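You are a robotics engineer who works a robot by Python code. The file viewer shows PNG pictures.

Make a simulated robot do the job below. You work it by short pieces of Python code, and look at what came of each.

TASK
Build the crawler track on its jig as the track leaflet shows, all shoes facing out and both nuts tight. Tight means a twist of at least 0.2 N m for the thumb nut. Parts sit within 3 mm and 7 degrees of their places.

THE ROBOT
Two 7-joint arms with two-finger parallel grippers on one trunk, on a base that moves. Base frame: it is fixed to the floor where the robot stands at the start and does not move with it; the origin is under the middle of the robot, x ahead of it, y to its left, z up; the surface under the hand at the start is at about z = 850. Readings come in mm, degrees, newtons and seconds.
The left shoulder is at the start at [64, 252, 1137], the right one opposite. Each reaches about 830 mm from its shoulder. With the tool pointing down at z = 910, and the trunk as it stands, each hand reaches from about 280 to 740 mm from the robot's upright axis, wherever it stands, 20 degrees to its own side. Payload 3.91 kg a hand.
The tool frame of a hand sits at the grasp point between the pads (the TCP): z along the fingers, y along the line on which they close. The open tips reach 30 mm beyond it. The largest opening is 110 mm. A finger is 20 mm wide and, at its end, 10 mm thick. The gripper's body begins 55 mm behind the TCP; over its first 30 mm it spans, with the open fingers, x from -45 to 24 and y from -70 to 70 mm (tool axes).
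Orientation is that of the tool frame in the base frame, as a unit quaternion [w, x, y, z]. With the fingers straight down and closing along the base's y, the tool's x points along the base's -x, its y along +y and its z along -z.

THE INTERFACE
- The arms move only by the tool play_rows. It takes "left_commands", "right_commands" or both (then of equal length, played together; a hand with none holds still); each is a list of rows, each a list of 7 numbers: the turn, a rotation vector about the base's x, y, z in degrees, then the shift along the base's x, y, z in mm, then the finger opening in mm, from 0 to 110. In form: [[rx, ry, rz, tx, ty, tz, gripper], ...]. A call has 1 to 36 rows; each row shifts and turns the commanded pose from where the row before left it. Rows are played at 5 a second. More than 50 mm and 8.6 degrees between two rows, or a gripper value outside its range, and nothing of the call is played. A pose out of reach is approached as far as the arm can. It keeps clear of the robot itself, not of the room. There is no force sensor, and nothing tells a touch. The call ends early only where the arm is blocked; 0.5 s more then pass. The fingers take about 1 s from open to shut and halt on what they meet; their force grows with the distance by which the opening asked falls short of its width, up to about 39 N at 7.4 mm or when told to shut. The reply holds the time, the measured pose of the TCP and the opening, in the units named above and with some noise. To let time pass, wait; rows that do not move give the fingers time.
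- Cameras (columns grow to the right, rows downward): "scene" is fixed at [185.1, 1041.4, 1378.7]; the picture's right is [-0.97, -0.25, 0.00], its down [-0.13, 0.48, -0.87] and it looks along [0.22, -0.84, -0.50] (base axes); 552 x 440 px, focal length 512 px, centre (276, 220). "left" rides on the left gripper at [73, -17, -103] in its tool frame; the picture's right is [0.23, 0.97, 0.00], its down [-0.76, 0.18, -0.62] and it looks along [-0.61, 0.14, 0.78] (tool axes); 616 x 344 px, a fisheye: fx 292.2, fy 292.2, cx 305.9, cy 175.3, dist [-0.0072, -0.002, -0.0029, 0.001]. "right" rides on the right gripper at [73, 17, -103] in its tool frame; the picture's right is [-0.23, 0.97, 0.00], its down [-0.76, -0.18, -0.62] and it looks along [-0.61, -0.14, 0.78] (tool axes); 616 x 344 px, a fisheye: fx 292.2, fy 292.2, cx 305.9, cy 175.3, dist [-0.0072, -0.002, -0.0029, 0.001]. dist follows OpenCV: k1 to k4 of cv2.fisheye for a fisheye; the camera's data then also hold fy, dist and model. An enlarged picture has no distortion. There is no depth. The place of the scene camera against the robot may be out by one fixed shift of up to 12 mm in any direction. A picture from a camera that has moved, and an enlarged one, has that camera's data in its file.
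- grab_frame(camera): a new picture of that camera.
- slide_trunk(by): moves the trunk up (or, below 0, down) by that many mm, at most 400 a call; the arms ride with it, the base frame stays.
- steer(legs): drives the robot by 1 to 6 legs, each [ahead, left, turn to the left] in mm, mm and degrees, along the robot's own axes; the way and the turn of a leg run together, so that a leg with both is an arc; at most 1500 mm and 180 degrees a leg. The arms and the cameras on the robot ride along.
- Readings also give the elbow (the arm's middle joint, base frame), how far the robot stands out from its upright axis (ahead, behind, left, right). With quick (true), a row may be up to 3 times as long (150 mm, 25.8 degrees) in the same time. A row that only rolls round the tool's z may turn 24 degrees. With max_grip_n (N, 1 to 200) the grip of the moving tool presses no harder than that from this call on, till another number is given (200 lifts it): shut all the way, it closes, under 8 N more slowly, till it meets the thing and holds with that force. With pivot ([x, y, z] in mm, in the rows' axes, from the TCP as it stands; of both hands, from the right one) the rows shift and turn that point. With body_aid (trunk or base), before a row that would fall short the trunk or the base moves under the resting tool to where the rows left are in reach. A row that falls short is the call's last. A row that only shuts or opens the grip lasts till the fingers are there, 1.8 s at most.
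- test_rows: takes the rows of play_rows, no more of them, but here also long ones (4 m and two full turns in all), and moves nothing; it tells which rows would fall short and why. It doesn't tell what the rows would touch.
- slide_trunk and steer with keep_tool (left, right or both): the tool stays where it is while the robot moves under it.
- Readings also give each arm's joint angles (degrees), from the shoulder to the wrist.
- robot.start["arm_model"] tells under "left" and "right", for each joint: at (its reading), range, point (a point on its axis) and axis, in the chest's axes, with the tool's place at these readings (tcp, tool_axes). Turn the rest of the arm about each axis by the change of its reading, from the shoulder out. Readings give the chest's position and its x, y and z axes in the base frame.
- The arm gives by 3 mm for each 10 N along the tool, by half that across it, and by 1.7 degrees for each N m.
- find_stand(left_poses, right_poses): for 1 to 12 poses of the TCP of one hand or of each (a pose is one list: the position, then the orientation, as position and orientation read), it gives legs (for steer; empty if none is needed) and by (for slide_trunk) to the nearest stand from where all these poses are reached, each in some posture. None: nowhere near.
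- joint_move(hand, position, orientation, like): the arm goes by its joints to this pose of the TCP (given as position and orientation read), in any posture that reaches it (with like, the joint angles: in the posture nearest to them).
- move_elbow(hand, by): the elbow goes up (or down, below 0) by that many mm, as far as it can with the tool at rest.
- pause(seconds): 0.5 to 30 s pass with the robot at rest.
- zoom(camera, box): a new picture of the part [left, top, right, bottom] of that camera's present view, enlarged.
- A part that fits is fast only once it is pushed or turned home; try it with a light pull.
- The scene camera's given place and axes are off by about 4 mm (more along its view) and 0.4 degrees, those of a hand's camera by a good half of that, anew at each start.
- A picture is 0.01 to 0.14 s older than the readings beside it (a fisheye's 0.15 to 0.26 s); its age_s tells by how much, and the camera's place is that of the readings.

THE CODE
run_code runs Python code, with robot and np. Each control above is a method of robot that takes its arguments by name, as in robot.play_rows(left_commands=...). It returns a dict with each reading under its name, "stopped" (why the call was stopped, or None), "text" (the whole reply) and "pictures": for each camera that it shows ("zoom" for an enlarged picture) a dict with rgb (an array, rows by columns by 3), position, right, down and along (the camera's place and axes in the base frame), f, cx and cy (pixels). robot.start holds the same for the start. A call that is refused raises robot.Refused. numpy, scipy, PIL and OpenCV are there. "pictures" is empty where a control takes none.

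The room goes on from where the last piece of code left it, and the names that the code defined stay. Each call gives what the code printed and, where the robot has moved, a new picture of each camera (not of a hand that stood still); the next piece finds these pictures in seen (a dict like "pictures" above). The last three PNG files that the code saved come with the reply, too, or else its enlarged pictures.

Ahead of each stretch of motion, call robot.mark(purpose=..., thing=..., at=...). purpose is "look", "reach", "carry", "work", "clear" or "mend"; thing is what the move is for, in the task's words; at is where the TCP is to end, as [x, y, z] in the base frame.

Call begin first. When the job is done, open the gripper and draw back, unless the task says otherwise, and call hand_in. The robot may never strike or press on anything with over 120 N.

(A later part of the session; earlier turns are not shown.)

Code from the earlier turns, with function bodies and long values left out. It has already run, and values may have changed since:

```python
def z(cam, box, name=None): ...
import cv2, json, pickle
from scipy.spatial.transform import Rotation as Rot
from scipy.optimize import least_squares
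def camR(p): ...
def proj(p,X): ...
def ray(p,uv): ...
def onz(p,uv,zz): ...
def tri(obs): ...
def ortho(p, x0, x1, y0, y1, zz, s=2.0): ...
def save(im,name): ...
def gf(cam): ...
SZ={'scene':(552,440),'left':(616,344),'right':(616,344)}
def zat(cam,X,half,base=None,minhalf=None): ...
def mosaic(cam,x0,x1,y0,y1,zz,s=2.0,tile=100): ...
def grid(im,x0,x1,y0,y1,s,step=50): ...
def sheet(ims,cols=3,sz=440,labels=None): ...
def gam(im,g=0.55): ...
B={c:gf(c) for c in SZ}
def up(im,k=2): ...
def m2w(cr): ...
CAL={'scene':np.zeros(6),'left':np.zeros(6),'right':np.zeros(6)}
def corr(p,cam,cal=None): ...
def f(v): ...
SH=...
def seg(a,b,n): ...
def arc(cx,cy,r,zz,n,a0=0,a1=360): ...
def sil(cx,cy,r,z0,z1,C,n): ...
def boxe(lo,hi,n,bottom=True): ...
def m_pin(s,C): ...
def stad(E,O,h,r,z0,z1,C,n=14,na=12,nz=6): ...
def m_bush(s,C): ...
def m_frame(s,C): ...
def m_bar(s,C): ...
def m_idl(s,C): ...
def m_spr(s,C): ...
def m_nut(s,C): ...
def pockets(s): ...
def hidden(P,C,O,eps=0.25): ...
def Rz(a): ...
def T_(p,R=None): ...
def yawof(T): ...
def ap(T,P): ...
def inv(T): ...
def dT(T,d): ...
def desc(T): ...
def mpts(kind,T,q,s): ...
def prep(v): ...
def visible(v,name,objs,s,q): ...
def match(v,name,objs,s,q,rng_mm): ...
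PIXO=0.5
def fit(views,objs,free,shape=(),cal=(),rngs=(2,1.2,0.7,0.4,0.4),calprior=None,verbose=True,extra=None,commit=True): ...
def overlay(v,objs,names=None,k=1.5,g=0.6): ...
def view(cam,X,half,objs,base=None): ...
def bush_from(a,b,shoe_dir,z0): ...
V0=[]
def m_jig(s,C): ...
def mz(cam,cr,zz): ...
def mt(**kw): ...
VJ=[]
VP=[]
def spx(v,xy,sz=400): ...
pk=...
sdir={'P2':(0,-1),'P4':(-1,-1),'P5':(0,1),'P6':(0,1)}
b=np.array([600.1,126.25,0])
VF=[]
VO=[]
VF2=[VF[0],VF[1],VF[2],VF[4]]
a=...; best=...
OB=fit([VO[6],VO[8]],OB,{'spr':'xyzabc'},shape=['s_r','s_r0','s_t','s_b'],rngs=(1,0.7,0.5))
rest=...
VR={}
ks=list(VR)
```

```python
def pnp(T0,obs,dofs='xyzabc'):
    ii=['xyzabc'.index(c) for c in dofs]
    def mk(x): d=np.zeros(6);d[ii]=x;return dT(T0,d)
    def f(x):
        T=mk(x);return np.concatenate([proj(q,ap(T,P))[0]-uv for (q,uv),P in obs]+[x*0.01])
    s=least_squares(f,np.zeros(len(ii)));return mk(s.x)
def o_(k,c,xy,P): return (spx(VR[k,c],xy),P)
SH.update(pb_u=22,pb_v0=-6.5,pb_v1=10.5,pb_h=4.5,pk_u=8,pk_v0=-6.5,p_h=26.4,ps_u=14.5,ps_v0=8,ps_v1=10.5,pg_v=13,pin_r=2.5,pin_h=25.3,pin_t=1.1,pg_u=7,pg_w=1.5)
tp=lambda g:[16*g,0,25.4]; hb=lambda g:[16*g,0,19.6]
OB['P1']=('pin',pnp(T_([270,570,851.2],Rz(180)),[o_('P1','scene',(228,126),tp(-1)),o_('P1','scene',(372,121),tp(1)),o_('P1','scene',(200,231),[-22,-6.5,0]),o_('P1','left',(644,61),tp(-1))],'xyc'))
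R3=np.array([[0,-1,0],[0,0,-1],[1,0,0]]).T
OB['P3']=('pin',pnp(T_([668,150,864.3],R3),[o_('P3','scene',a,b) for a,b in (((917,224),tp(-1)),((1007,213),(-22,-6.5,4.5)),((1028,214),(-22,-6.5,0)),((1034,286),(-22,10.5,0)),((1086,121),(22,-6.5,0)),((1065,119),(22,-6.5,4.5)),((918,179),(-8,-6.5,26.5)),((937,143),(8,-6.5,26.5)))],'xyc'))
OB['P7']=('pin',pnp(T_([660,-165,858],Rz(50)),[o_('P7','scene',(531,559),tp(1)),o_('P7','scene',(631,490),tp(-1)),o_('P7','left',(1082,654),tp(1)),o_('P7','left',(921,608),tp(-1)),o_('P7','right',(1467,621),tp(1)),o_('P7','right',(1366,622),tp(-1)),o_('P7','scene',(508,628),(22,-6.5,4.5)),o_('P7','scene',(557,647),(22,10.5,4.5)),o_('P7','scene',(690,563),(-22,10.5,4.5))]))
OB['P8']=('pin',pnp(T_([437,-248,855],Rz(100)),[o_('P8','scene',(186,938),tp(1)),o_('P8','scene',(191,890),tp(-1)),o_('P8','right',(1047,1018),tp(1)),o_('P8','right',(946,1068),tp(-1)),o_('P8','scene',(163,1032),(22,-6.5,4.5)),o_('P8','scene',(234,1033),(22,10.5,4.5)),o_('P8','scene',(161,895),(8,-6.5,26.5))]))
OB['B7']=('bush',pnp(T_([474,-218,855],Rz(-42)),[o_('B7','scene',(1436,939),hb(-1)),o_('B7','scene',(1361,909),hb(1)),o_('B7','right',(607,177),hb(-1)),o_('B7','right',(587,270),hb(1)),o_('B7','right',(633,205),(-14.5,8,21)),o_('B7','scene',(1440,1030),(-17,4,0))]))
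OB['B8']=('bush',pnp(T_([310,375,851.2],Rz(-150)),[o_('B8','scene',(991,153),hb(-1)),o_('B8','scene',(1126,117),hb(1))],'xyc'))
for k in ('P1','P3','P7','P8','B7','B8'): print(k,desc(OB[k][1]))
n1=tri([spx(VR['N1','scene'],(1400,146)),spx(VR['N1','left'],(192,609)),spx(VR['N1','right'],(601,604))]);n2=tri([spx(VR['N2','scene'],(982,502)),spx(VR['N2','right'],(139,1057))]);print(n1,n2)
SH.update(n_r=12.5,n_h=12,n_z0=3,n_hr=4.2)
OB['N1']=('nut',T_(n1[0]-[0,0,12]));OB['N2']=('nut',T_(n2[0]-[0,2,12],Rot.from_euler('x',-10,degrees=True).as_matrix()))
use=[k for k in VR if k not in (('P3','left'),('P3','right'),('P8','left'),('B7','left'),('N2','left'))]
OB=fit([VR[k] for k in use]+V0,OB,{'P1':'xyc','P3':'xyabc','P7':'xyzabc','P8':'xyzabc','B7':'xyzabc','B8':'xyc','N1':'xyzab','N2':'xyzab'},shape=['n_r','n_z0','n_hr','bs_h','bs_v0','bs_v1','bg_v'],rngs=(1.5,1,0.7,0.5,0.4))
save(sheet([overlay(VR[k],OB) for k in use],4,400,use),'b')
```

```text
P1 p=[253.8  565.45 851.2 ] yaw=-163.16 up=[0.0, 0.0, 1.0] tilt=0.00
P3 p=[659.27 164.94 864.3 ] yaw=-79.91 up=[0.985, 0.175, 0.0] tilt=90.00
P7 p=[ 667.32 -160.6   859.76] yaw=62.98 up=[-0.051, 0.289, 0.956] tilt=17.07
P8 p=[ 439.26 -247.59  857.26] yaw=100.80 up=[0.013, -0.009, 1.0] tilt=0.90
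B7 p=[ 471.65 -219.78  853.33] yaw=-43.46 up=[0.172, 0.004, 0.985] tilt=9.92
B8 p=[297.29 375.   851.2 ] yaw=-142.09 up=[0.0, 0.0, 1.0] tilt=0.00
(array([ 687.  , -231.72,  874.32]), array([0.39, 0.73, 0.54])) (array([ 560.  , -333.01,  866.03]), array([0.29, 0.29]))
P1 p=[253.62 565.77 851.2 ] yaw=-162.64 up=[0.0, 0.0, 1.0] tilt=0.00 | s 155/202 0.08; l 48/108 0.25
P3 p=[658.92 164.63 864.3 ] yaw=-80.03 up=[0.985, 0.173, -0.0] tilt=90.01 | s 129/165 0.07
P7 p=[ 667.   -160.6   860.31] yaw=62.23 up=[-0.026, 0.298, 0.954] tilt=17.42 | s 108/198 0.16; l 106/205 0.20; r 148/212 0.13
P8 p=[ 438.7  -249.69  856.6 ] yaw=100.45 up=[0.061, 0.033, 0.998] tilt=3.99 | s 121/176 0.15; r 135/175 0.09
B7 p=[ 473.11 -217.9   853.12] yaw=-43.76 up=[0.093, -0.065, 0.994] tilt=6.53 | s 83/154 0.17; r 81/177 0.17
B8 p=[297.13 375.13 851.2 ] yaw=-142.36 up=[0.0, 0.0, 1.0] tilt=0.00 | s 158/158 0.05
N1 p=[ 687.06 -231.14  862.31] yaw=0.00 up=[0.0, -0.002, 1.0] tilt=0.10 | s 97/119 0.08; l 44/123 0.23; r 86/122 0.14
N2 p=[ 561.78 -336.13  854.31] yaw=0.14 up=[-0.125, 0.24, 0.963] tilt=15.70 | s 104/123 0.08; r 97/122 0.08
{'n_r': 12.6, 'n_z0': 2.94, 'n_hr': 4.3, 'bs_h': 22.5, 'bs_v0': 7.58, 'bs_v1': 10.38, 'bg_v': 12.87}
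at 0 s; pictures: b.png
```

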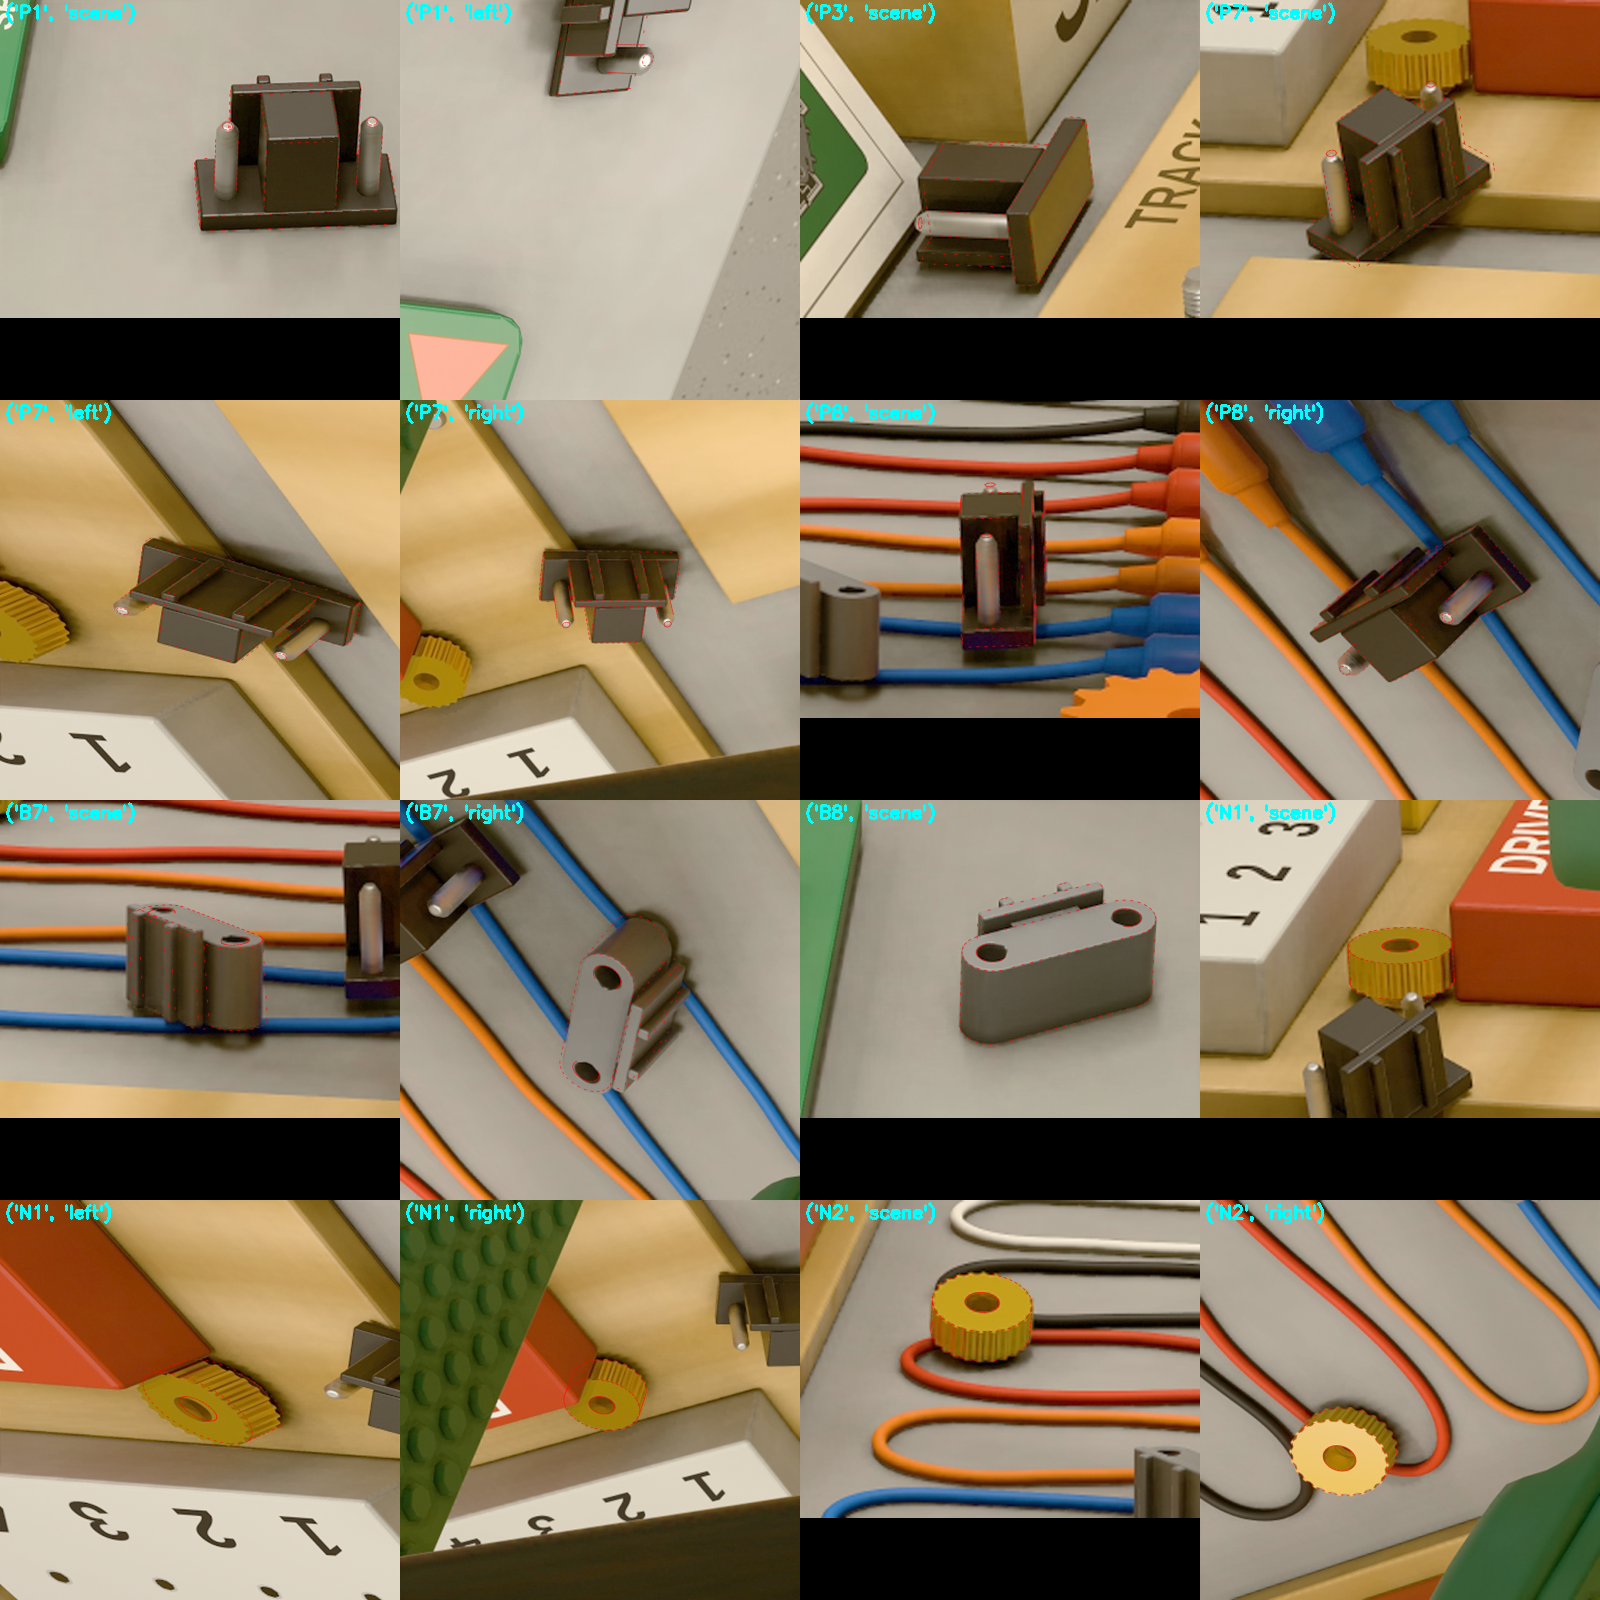

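```python
allv=V0+VP+VJ+VF2+VO[:7]+[VO[8]]+[VR[k] for k in use]
free={k:'xyc' for k in OB}; free.update(P3='xyc',P7='xyzabc',P8='xyzabc',B7='xyzabc',N1='xyz',N2='xyzab',idl='xyz',jig='xyzc')
for k in ('B1','B2','B3','B4','B5','B6','P2','P4','P5','P6','spr','bar','frame','P1'): free[k]='xyzc'
OB=fit(allv,OB,free,shape=['b_h','bs_h','p_h','pin_h','pb_h','f_h','w_h','t_h'],cal=['scene','left','right'],calprior={k:np.zeros(6) for k in CAL},rngs=(1,0.7,0.5,0.4))
z('scene',[300,150,552,440],'a'); z('left',[400,0,616,200],'b'); z('scene',[300,0,552,220],'c')
```

```text
B1 p=[499.03 457.89 850.93] yaw=77.49 up=[0.0, 0.0, 1.0] tilt=0.00 | s 146/159 0.08; l 149/182 0.12; r 134/178 0.12
B2 p=[541.06 334.86 850.96] yaw=57.29 up=[0.0, 0.0, 1.0] tilt=0.00 | s 159/170 0.05; l 159/184 0.06; r 168/194 0.11
B3 p=[488.21 236.69 858.9 ] yaw=-103.43 up=[0.0, 0.0, 1.0] tilt=0.00 | s 151/163 0.07; l 149/161 0.07; r 165/175 0.07
B4 p=[543.12 195.6  858.92] yaw=-83.47 up=[0.0, 0.0, 1.0] tilt=0.00 | s 158/173 0.07; r 150/160 0.04
B5 p=[380.71 233.49 859.05] yaw=22.50 up=[0.0, 0.0, 1.0] tilt=0.00 | s 160/170 0.05; l 159/184 0.14
B6 p=[369.92  27.18 858.96] yaw=-98.05 up=[0.0, 0.0, 1.0] tilt=0.00 | s 161/172 0.07; l 151/175 0.08; r 99/132 0.13
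P2 p=[464.46 303.85 851.14] yaw=168.07 up=[0.0, 0.0, 1.0] tilt=0.00 | s 176/207 0.09; l 151/213 0.06; r 178/209 0.09
P5 p=[556.31  30.77 858.86] yaw=29.68 up=[0.0, 0.0, 1.0] tilt=0.00 | s 174/201 0.11; l 180/200 0.09; r 156/197 0.10
P6 p=[372.48 -59.6  858.91] yaw=-15.39 up=[0.0, 0.0, 1.0] tilt=0.00 | s 172/198 0.10; l 144/198 0.12; r 196/222 0.09
P4 p=[657.83  26.31 858.91] yaw=130.16 up=[0.0, 0.0, 1.0] tilt=0.00 | s 168/185 0.09; l 138/174 0.11; r 162/198 0.13
jig p=[399.17 456.92 863.32] yaw=-82.36 up=[0.0, 0.0, 1.0] tilt=0.00 | s 175/175 0.02; s 252/252 0.02; s 238/238 0.02; s 173/173 0.07; l 132/132 0.02; l 193/193 0.02; l 192/192 0.04; l 132/135 0.14; r 225/225 0.03; r 232/232 0.04; r 232/232 0.04
frame p=[591.39 189.95 858.83] yaw=-82.34 up=[0.0, 0.0, 1.0] tilt=0.00 | s 220/233 0.05; s 210/222 0.04; s 168/177 0.07; r 110/135 0.07
bar p=[459.43 105.68 858.81] yaw=0.64 up=[0.0, 0.0, 1.0] tilt=0.00 | s 215/231 0.09; l 189/230 0.08; r 198/226 0.10
idl p=[477.5  -29.34 858.82] yaw=0.00 up=[0.0, 0.0, 1.0] tilt=0.00 | s 146/148 0.05; l 137/147 0.06; r 134/144 0.09
spr p=[ 369.91 -137.83  859.07] yaw=5.32 up=[-0.002, 0.001, 1.0] tilt=0.12 | s 113/120 0.07; r 119/120 0.05
P1 p=[253.16 566.32 851.24] yaw=-162.80 up=[0.0, 0.0, 1.0] tilt=0.00 | s 179/202 0.08; l 93/108 0.09
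P3 p=[657.63 166.28 864.3 ] yaw=-80.13 up=[0.985, 0.171, -0.0] tilt=90.01 | s 135/165 0.06
P7 p=[ 667.1  -160.75  858.19] yaw=62.56 up=[-0.033, 0.305, 0.952] tilt=17.84 | s 135/197 0.15; l 151/203 0.10; r 174/211 0.09
P8 p=[ 438.21 -250.03  854.51] yaw=100.37 up=[0.064, 0.014, 0.998] tilt=3.77 | s 127/176 0.15; r 151/172 0.08
B7 p=[ 473.7  -216.07  853.04] yaw=-43.24 up=[0.036, -0.113, 0.993] tilt=6.82 | s 119/149 0.10; r 140/170 0.07
B8 p=[296.62 375.82 851.2 ] yaw=-142.33 up=[0.0, 0.0, 1.0] tilt=0.00 | s 158/158 0.04
N1 p=[ 686.55 -230.8   861.36] yaw=0.00 up=[0.0, -0.002, 1.0] tilt=0.10 | s 101/122 0.09; l 83/123 0.18; r 89/122 0.14
N2 p=[ 561.34 -335.89  853.43] yaw=0.11 up=[-0.134, 0.236, 0.963] tilt=15.74 | s 103/123 0.11; r 98/122 0.08
{'b_h': 19.59, 'bs_h': 22.54, 'p_h': 27.43, 'pin_h': 25.09, 'pb_h': 4.46, 'f_h': 4.68, 'w_h': 21.41, 't_h': 5.55}
scene [4.286, 2.107, -8.641, 0.029, 0.337, -0.138]
left [-2.135, 0.904, -0.202, -0.118, 0.126, 0.169]
right [1.453, -1.245, -0.364, -0.098, 0.088, -0.116]
at 0 s; pictures: a.png, b.png, c.png
```

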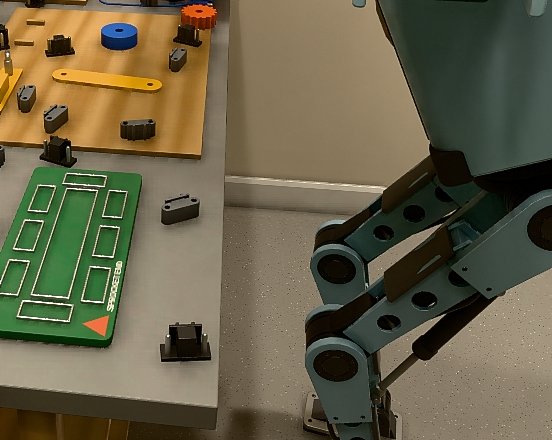

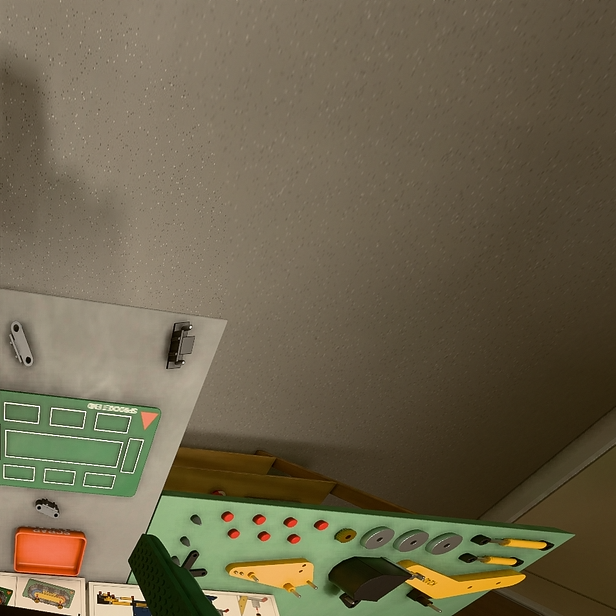

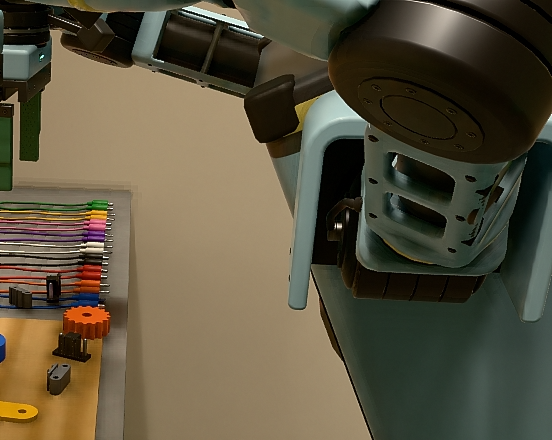

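```python
AM=robot.start['arm_model']
def fkc(h,q):
    m=AM[h];T=np.eye(4);ax=[];pt=[]
    for i in range(7):
        a=np.array(m['axis'][i],float);a/=np.linalg.norm(a);p=np.array(m['point'][i],float)
        ax.append(T[:3,:3]@a);pt.append(ap(T,p))
        R=Rot.from_rotvec(a*np.radians(q[i]-m['at'][i])).as_matrix();T=T@T_(p-R@p,R)
    U,_,Vt=np.linalg.svd(np.array(m['tool_axes']).T)
    return T@T_(m['tcp'],U@Vt),np.array(ax),np.array(pt)
def chestT(r): 
    U,_,Vt=np.linalg.svd(np.array(r['chest axes'],float).T);return T_(r['chest position'],U@Vt)
def poseT(r,h):
    w,x,y,zq=r[h+'_orientation'];return T_(r[h+'_position'],Rot.from_quat([x,y,zq,w]).as_matrix())
CH0=chestT(robot.start)
for h in ('left','right'): print(CH0@fkc(h,AM[h]['at'])[0], ap(CH0,fkc(h,AM[h]['at'])[2]))
def ik(h,T,q0,CH,it=60,pull=0.3):
    Tt=inv(CH)@T;q=np.array(q0,float);rg=np.array(AM[h]['range']);mid=rg.mean(1);hw=(rg[:,1]-rg[:,0])/2
    for k in range(it):
        F,ax,pt=fkc(h,q);e=np.r_[(Tt[:3,3]-F[:3,3])/200,Rot.from_matrix(Tt[:3,:3]@F[:3,:3].T).as_rotvec()]
        J=np.vstack([np.cross(ax,F[:3,3]-pt).T/200,ax.T]);Jp=J.T@np.linalg.inv(J@J.T+1e-3*np.eye(6))
        u=(q-mid)/hw;g=-pull*u**7*(k<it-10)
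        dq=Jp@e+(np.eye(7)-Jp@J)@g;dq*=min(1,0.4/max(abs(dq).max(),1e-9))
        q=np.clip(q+np.degrees(dq),rg[:,0],rg[:,1])
    F=fkc(h,q)[0];err=np.linalg.norm(Tt[:3,3]-F[:3,3])+np.degrees(Rot.from_matrix(Tt[:3,:3]@F[:3,:3].T).magnitude())
    return q,err,np.minimum(q-rg[:,0],rg[:,1]-q)
RD=np.diag([-1.,1,-1])
def down(p,psi): return T_(p,Rz(psi)@RD)   # psi=0: start orientation (camera toward the robot), closing along Rz(psi)*y
def quat(T): x,y,zq,w=Rot.from_matrix(T[:3,:3]).as_quat();return [float(w),float(x),float(y),float(zq)]
def pl(T): return [float(a) for a in T[:3,3]]+quat(T)
for h,p in (('left',[400,456,895]),('right',[400,0,895]),('right',[600,-200,895]),('right',[400,200,895])):
    print(h,p,ik(h,down(p,0),AM[h]['at'],CH0))
r=robot.find_stand(right_poses=[pl(down(p,0)) for p in ([391,520,930],[408,393,930],[687,-231,895],[562,-336,890],[667,-160,900],[438,461,900])],left_poses=[pl(down(p,0)) for p in ([386,558,900],[253,566,890],[591,190,900],[413,355,900])])
print(r['text'])
r=robot.test_rows(right_commands=[[0,0,0,-30,450,-220,110]]);print(r['text'])
r=robot.test_rows(right_commands=[[0,0,0,255,-233,-220,110]]);print(r['text'])
```

```text
[[  -1.     -0.      0.    378.02]
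 [  -0.      1.      0.    416.2 ]
 [  -0.      0.     -1.   1192.65]
 [   0.      0.      0.      1.  ]] [[  63.35  182.7  1136.58]
 [  63.35  252.7  1136.58]
 [  65.75  338.2  1188.14]
 [  98.96  531.2  1317.79]
 [ 194.    509.9  1350.45]
 [ 377.93  416.2  1382.58]
 [ 377.98  416.2  1327.67]]
[[  -1.      0.      0.    431.48]
 [   0.      1.     -0.      2.8 ]
 [  -0.     -0.     -1.   1119.05]
 [   0.      0.      0.      1.  ]] [[  63.35 -181.3  1136.58]
 [  63.35 -251.3  1136.58]
 [ 159.71 -269.9  1154.8 ]
 [ 388.23 -285.2  1207.1 ]
 [ 421.92 -195.4  1243.86]
 [ 431.52    2.9  1309.02]
 [ 431.53    2.8  1254.02]]
left [400, 456, 895] (array([ -6.25, 104.52,  15.29, 114.65,  93.75, -68.21,  29.96]), np.float64(3.120363304951112e-13), array([ 59.75,  42.48, 131.71,  29.35,  70.25,  46.79, 142.04]))
right [400, 0, 895] (array([116.82,  14.34, -98.99, 108.46,  87.16, -81.47,  94.33]), np.float64(1.353810782701009e-13), array([53.18, 37.34, 48.01, 35.54, 76.84, 33.53, 77.67]))
right [600, -200, 895] (array([113.48,  30.82, -93.64,  75.94,  88.52, -84.12,  45.29]), np.float64(8.081821329901081e-14), array([ 56.52,  53.82,  53.36,  68.06,  75.48,  30.88, 126.71]))
right [400, 200, 895] (array([111.8 , -20.72, -94.18,  67.59,  86.6 , -85.99,  88.6 ]), np.float64(1.8100294271042882e-13), array([58.2 ,  2.28, 52.82, 65.59, 77.4 , 29.01, 83.4 ]))
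legs: None
by: None
right hand would fall short: row 1 (row 1: the arm would meet the robot's body; short by 330.0 mm and 0.0 degrees; no clear posture reaches the last pose from here; it does with the base 0.0 mm ahead and 300.0 to the left; with body_aid the robot looks for a place from which the rows are in reach)
every row is in reach
at 0 s; pictures: scene
```

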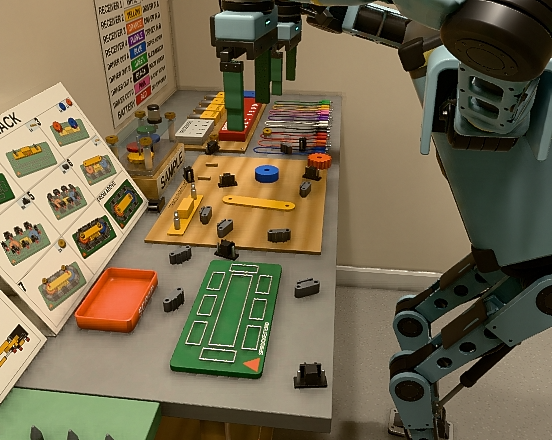

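```python
TL=poseT(robot.start,'left');TR=poseT(robot.start,'right')
def rect(q,O,eu,ev,nu,nv,s):
    U,V=np.meshgrid(np.arange(int(nu*s))/s,np.arange(int(nv*s))/s)
    P=np.asarray(O,float)+U.reshape(-1,1)*np.asarray(eu,float)+V.reshape(-1,1)*np.asarray(ev,float)
    uv=(proj(q,P)-PIXO).astype(np.float32)
    im=cv2.remap(gam(q['rgb']),uv[:,0].reshape(U.shape),uv[:,1].reshape(U.shape),cv2.INTER_CUBIC)
    for a in range(0,int(nu)+1,10):
        for b in range(0,int(nv)+1,10): cv2.drawMarker(im,(int(a*s),int(b*s)),(255,0,0),cv2.MARKER_CROSS,5,1)
    return im
ims=[];VG=[]
for g in (-1,1):
    v=view('left',ap(TL,[0,g*60,-5]),55,[],B['left']);VG.append(v);q=corr(v['pic'],'left')
    ims.append(rect(q,ap(TL,[10,g*40,-60]),g*TL[:3,1],TL[:3,2],50,100,7))
    ims.append(rect(q,ap(TL,[-20,g*55,-60]),TL[:3,0],TL[:3,2],50,100,7))
save(np.hstack(ims),'a')
v=view('scene',ap(TL,[0,0,-60]),140,[],B['scene']);q=corr(v['pic'],'scene')
v2=view('scene',ap(TR,[0,0,-60]),140,[],B['scene'])
save(np.hstack([up(gam(v['pic']['rgb']),1.5),up(gam(v2['pic']['rgb']),1.5)]),'b')
save(np.hstack([gam(x['pic']['rgb']) for x in VG]),'c')
```

```text
at 0 s; pictures: a.png, b.png, c.png
```

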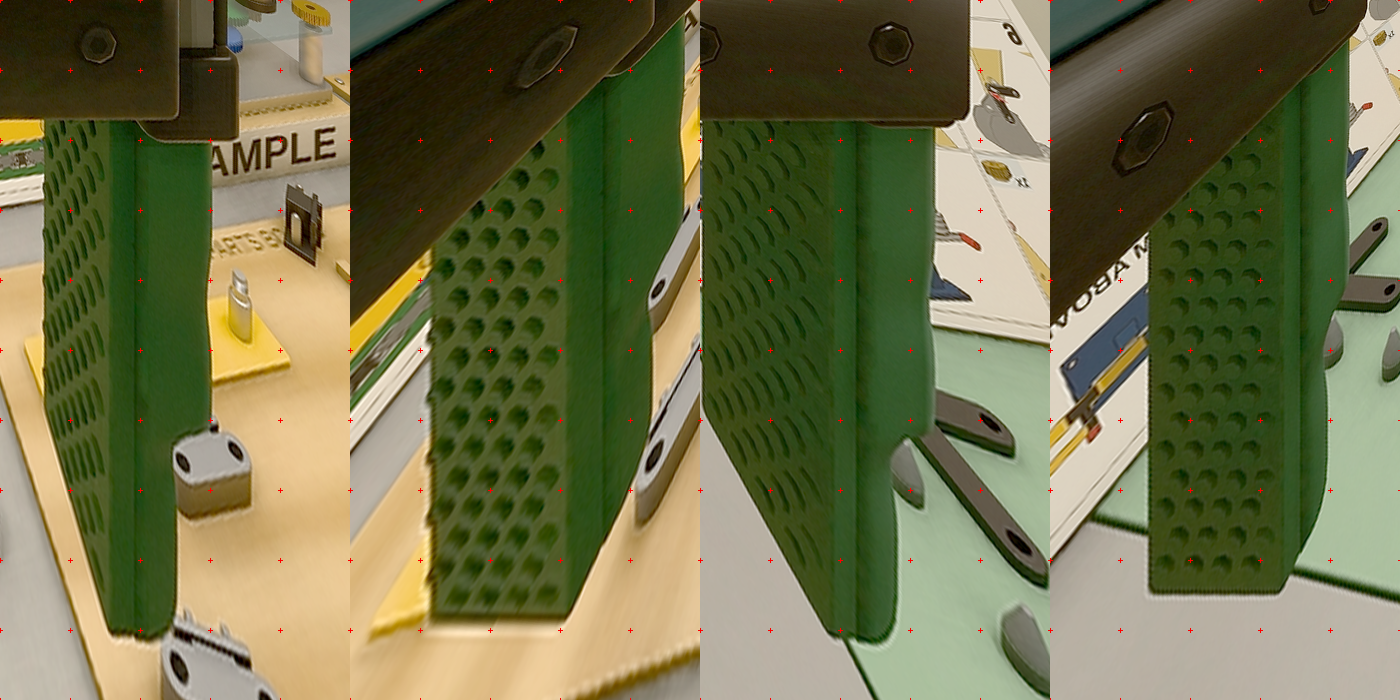

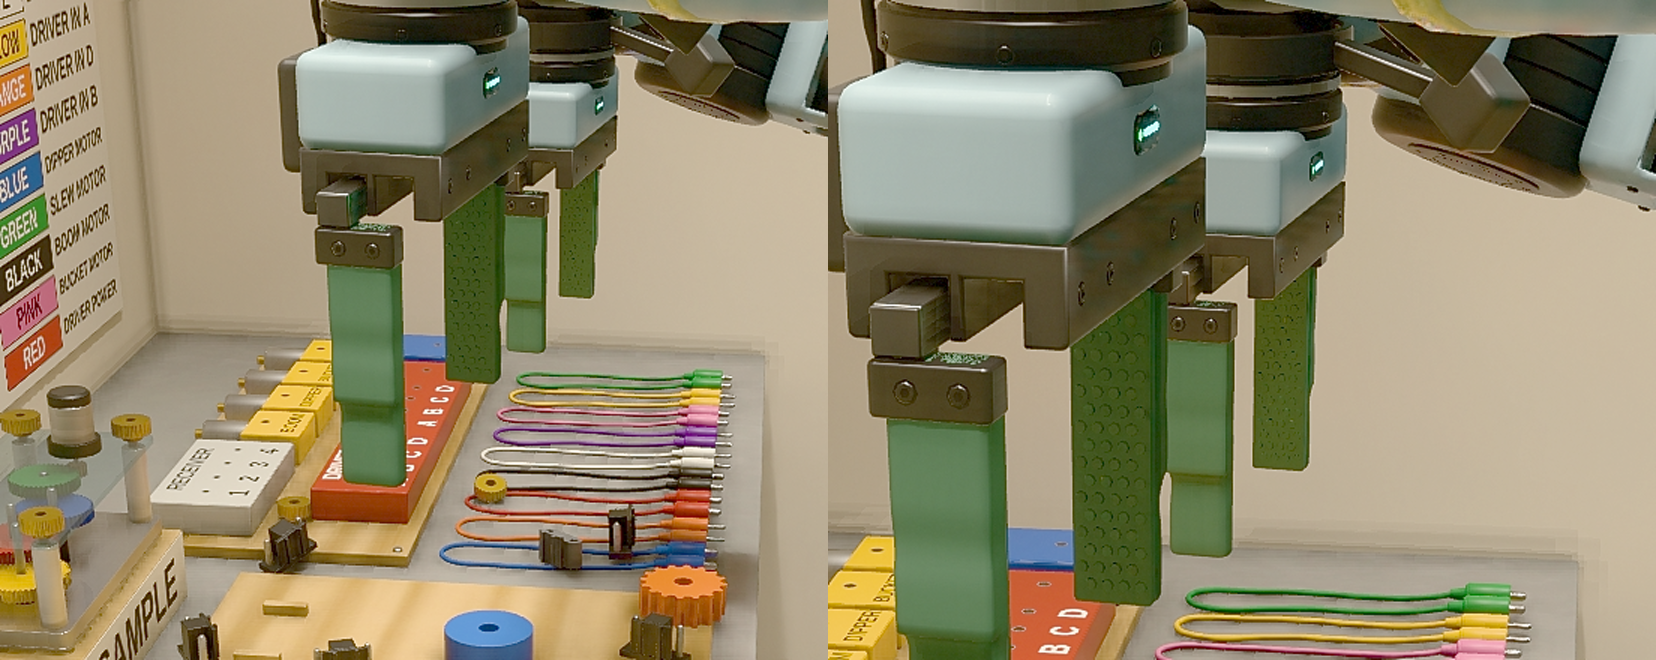

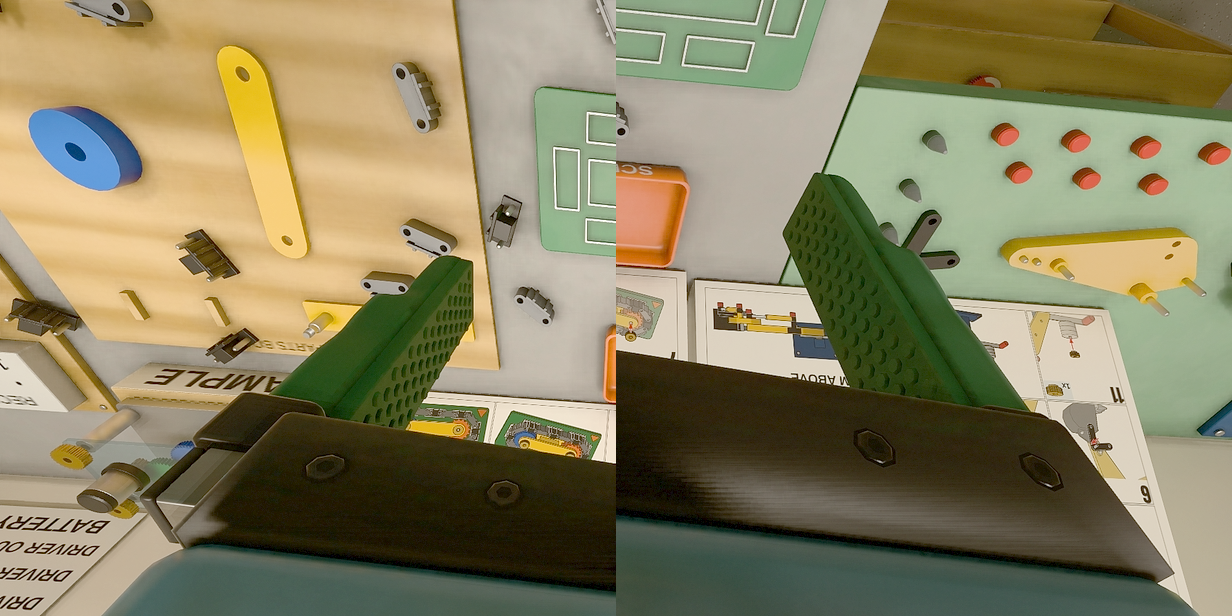

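```python
for nm,kw in (('tri7',dict(scene=(133,73),left=(59,101))),('tri8',dict(scene=(352,25),left=(263,52))),('tri9',dict(scene=(530,42),left=(478,67))),('corner',dict(scene=(48,155),left=(37,172))),('sampleR',dict(left=(1040,40),right=(1039,50),scene=(1040,33))),):
    print(nm,mt(**kw))
a=view('scene',[730,120,900],130,[],B['scene']); b=view('right',[720,-230,870],80,[],B['right']); c=view('scene',[700,-250,870],80,[],B['scene'])
d=view('left',[730,20,900],130,[],B['left'])
VX=[a,d,c,b]
save(sheet([gam(x['pic']['rgb'],0.7) for x in VX],2,700),'a')
```

```text
tri7 (array([658.15, 548.7 , 883.57]), array([0.6, 0.6]))
tri8 (array([679.9 , 421.73, 891.75]), array([0.21, 0.21]))
tri9 (array([685.51, 287.13, 875.15]), array([0.49, 0.49]))
corner (array([635.1 , 574.03, 853.27]), array([0.72, 0.72]))
sampleR (array([716.91, -89.49, 852.3 ]), array([3.65, 1.68, 2.  ]))
at 0 s; pictures: a.png
```

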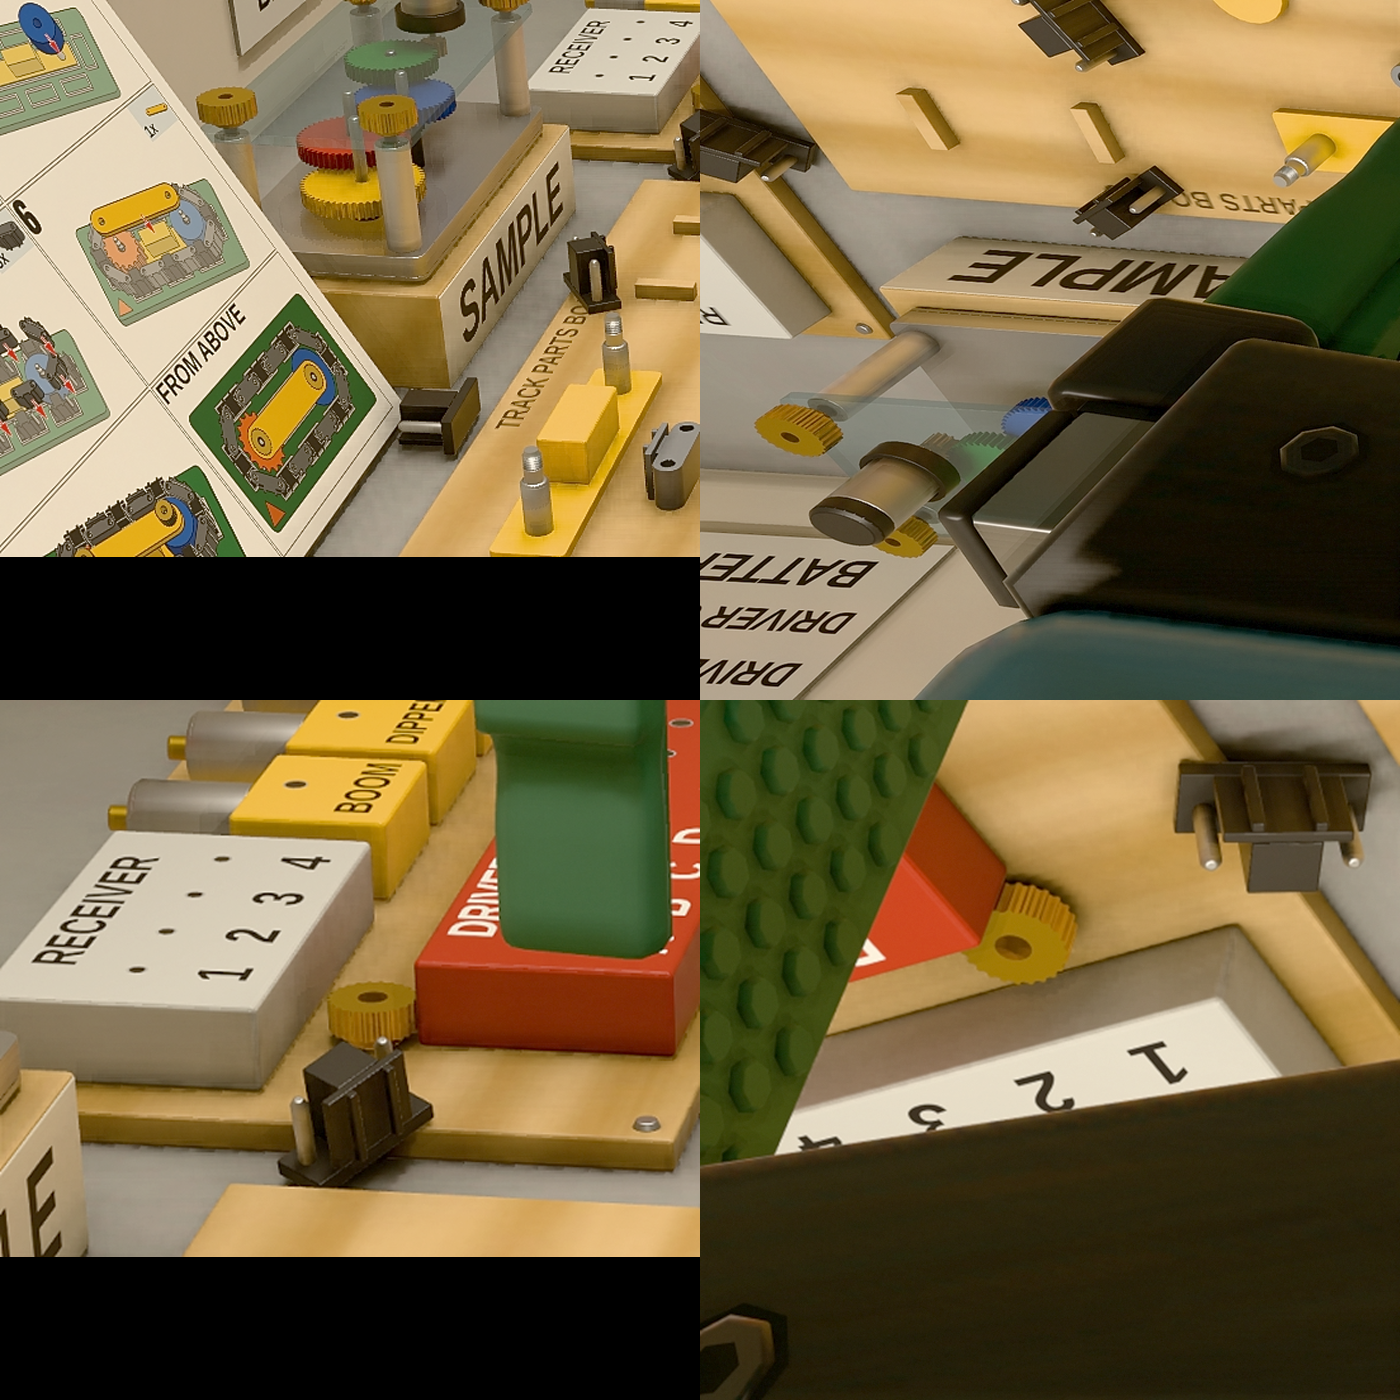

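```python
def sp(v,xy,sz=700): return spx(v,xy,sz)
def above(v,xy,P,sz=700):
    q,uv=sp(v,xy,sz);d=ray(q,uv)[0];o=q['position'];t=((P[:2]-o[:2])@d[:2])/(d[:2]@d[:2]);return o+t*d
def oz(v,xy,zz,sz=700): q,uv=sp(v,xy,sz);return onz(q,uv,zz)[0]
c0=oz(a,(443,388),851);c1=above(a,(437,297),c0);print('sample corner',c0,c1,'right',oz(a,(575,205),851))
pb=oz(a,(403,243),c1[2]+12);print('post',pb,above(a,(387,104),pb))
pb2=oz(a,(514,110),c1[2]+12);print('post2',pb2, 'left nut',oz(d,(790,437),above(a,(387,104),pb)[2]),'knob',tri([sp(a,(430,20)),sp(d,(905,460))]))
print('leaflet corner',oz(a,(400,410),853))
r0=oz(c,(417,1043),861.3);print('red',r0,above(c,(415,963),r0),oz(c,(672,1055),861.3),oz(b,(1005,868),861.3))
w0=oz(c,(263,1088),861.3);print('white',w0,above(c,(257,1005),w0),oz(c,(374,912),861.3),oz(b,(1240,925),861.3))
pts={k:OB[k][1][:3,3]+[0,0,40] for k in OB if k!='jig'}
for u,v_ in ((-103,0),(103,0),(-64,39),(-64,-39),(64,39),(64,-39)): pts['j%d,%d'%(u,v_)]=ap(OB['jig'][1],[u,v_,45])
rb=T_([2.1,-0.1,0],Rz(-0.1))
def CHat(x,y,hd): return T_([x,y,0],Rz(hd))@inv(rb)@CH0
for st in ((60,-130,-8),(80,-100,0),(90,-150,0),(100,-180,7),(70,-60,-15),(60,-100,-15),(90,-100,-10)):
    CH=CHat(*st);sh=ap(CH,[20,252,0]);res={}
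    for k,p in pts.items():
        q,e,m=ik('left',down(p,0),[60,60,-60,100,90,-80,0],CH,40);res[k]=(e,q[3],m[:6].min(),int(m[:6].argmin())+1)
    worst=sorted(res.items(),key=lambda kv:kv[1][2]-100*kv[1][0])[:5]
    print(st,'sh',sh.round(0),[(k,round(v[0],1),round(v[2]),v[3]) for k,v in worst])
P12=[pl(down(pts[k],0)) for k in ('N1','N2','P7','P8','P4','P3','P1','j-103,0','j-64,39','spr','B8')]
print(robot.find_stand(left_poses=P12)['text'])
```

```text
sample corner [691.09 123.57 851.  ] [689.03 122.44 898.16] right [718.63 -96.61 851.  ]
post [718.59  94.81 910.16] [717.86  94.41 979.57]
post2 [741.43 -80.18 910.16] left nut [740.94 -74.49 979.57] knob (array([766.43, -47.65, 967.25]), array([1.6, 1.6]))
leaflet corner [698.49 152.55 853.  ]
red [ 673.03 -229.74  861.3 ] [ 672.43 -229.97  885.35] [ 599.62 -239.9   861.3 ] [ 671.61 -229.46  861.3 ]
white [ 702.63 -185.35  861.3 ] [ 702.68 -185.32  885.85] [ 723.97 -331.14  861.3 ] [ 702.92 -181.73  861.3 ]
(60, -130, -8) sh [ 155.  112. 1137.] [('B6', np.float64(26.2), 0, 4), ('B5', np.float64(0.0), 1, 4), ('P6', np.float64(0.0), 5, 4), ('N2', np.float64(0.0), 7, 2), ('B8', np.float64(0.0), 10, 4)]
(80, -100, 0) sh [ 141.  153. 1137.] [('N2', np.float64(110.6), 0, 2), ('N1', np.float64(41.1), 1, 2), ('B5', np.float64(0.0), 0, 4), ('B6', np.float64(0.0), 2, 4), ('B8', np.float64(0.0), 4, 4)]
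(90, -150, 0) sh [ 151.  103. 1137.] [('B6', np.float64(25.0), 0, 4), ('N2', np.float64(0.0), 1, 2), ('B5', np.float64(0.0), 2, 4), ('P6', np.float64(0.0), 5, 4), ('N1', np.float64(0.0), 6, 2)]
(100, -180, 7) sh [ 130.   78. 1137.] [('N2', np.float64(28.0), 0, 2), ('N1', np.float64(19.0), 0, 2), ('B6', np.float64(7.3), 0, 4), ('P6', np.float64(0.0), 5, 4), ('B5', np.float64(0.0), 9, 4)]
(70, -60, -15) sh [ 194.  169. 1137.] [('B5', np.float64(83.3), 0, 4), ('B8', np.float64(33.2), 0, 4), ('B6', np.float64(33.1), 0, 4), ('N2', np.float64(0.0), 2, 2), ('bar', np.float64(0.0), 4, 4)]
(60, -100, -15) sh [ 184.  129. 1137.] [('B6', np.float64(50.3), 0, 4), ('B5', np.float64(45.4), 0, 4), ('P6', np.float64(0.0), 3, 4), ('B8', np.float64(0.0), 4, 4), ('bar', np.float64(0.0), 5, 4)]
(90, -100, -10) sh [ 194.  139. 1137.] [('B5', np.float64(64.7), 0, 4), ('B6', np.float64(55.1), 0, 4), ('B8', np.float64(0.0), 2, 4), ('P6', np.float64(0.0), 3, 4), ('bar', np.float64(0.0), 3, 4)]
legs: [[225.0, -75.0, 0.0], [0.0, 0.0, -30.0]]
by: 100.0
at 0 s; pictures: scene
```

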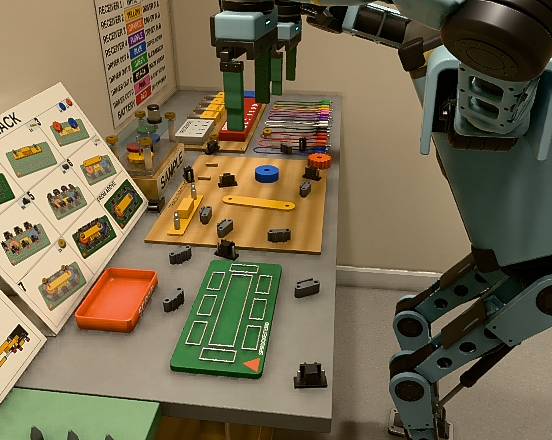

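```python
qs=corr(B['scene'],'scene')
print('skirting',onz(qs,[(345,288),(400,293)],0),'table end',onz(qs,[(180,92),(340,93)],851),'front edge',onz(qs,[(341,100),(332,415)],851),'left edge',onz(qs,[(165,402)],851))
for q4 in (2,15,25,35,120,130,137,144):
    q=np.array(AM['left']['at']);q[3]=q4;pt=fkc('left',q)[2];print(q4,np.linalg.norm(pt[5]-pt[1]).round(0),end='; ')
print()
pts['P7']=pts['P7']+[-6,58,-9]
for st in ((33,-183,0),(10,-180,-5),(-5,-165,-10),(60,-190,7),(20,-150,0),(20,-200,-5)):
    CH=CHat(*st);sh=ap(CH,[20,252,0]);res={}
    for k,p in pts.items():
        if k[0]=='N':continue
        q,e,m=ik('left',down(p,0),[60,60,-60,100,90,-80,0],CH,40);res[k]=(float(e),q[3],m[:6].min(),int(m[:6].argmin())+1)
    worst=sorted(res.items(),key=lambda kv:kv[1][2]-100*kv[1][0])[:7]
    print(st,'sh',sh.round(0),[(k,round(v[0],1),round(v[2]),v[3]) for k,v in worst])
for t in ([-110,-330,20],[-160,-330,-40],[-200,-300,-100]):
    print(robot.test_rows(right_commands=[[0,0,0,*t,110]])['text'])
```

```text
skirting [[ 331.25 -788.27    0.  ]
 [  93.98 -814.31    0.  ]] table end [[ 992.99 -687.78  851.  ]
 [ 417.41 -833.77  851.  ]] front edge [[ 401.04 -745.97  851.  ]
 [ 217.38  607.99  851.  ]] left edge [[428.47 642.58 851.  ]]
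2 641.0; 15 642.0; 25 638.0; 35 628.0; 120 373.0; 130 326.0; 137 291.0; 144 256.0; 
(33, -183, 0) sh [  94.   70. 1137.] [('B6', 0.0, 5, 4), ('P6', 0.0, 11, 4), ('B5', 0.0, 16, 4), ('spr', 0.0, 19, 4), ('bar', 0.0, 24, 4), ('B8', 0.0, 24, 4), ('B3', 0.0, 25, 6)]
(10, -180, -5) sh [  93.   67. 1137.] [('B6', 0.0, 6, 4), ('P6', 0.0, 11, 4), ('B5', 0.0, 16, 4), ('spr', 0.0, 19, 4), ('bar', 0.0, 24, 4), ('B8', 0.0, 24, 4), ('B4', 0.0, 25, 6)]
(-5, -165, -10) sh [  99.   74. 1137.] [('B6', 0.0, 5, 4), ('P6', 0.0, 10, 4), ('B5', 0.0, 14, 4), ('spr', 0.0, 18, 4), ('B8', 0.0, 22, 2), ('bar', 0.0, 22, 4), ('B4', 0.0, 25, 6)]
(60, -190, 7) sh [  90.   68. 1137.] [('B6', 0.0, 6, 4), ('P6', 0.0, 12, 4), ('B5', 0.0, 17, 4), ('P8', 0.0, 19, 2), ('spr', 0.0, 19, 4), ('B7', 0.0, 24, 2), ('j-64,39', 0.0, 24, 6)]
(20, -150, 0) sh [  81.  103. 1137.] [('B6', 0.0, 9, 4), ('B5', 0.0, 15, 4), ('P6', 0.0, 16, 4), ('B8', 0.0, 20, 4), ('P8', 0.0, 20, 2), ('P7', 0.0, 24, 2), ('B7', 0.0, 25, 2)]
(20, -200, -5) sh [ 103.   47. 1137.] [('B6', 0.0, 3, 4), ('P6', 0.0, 8, 4), ('spr', 0.0, 15, 4), ('B5', 0.0, 17, 4), ('bar', 0.0, 22, 4), ('B4', 0.0, 25, 6), ('B8', 0.0, 25, 2)]
every row is in reach
every row is in reach
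right hand would fall short: row 1 (row 1: joint 4 at its end (1 is at the shoulder); short by 115.0 mm and 0.0 degrees; the last pose is in reach with the trunk moved by -150.0 mm; with body_aid the robot looks for a place from which the rows are in reach)
at 0 s; pictures: scene
```

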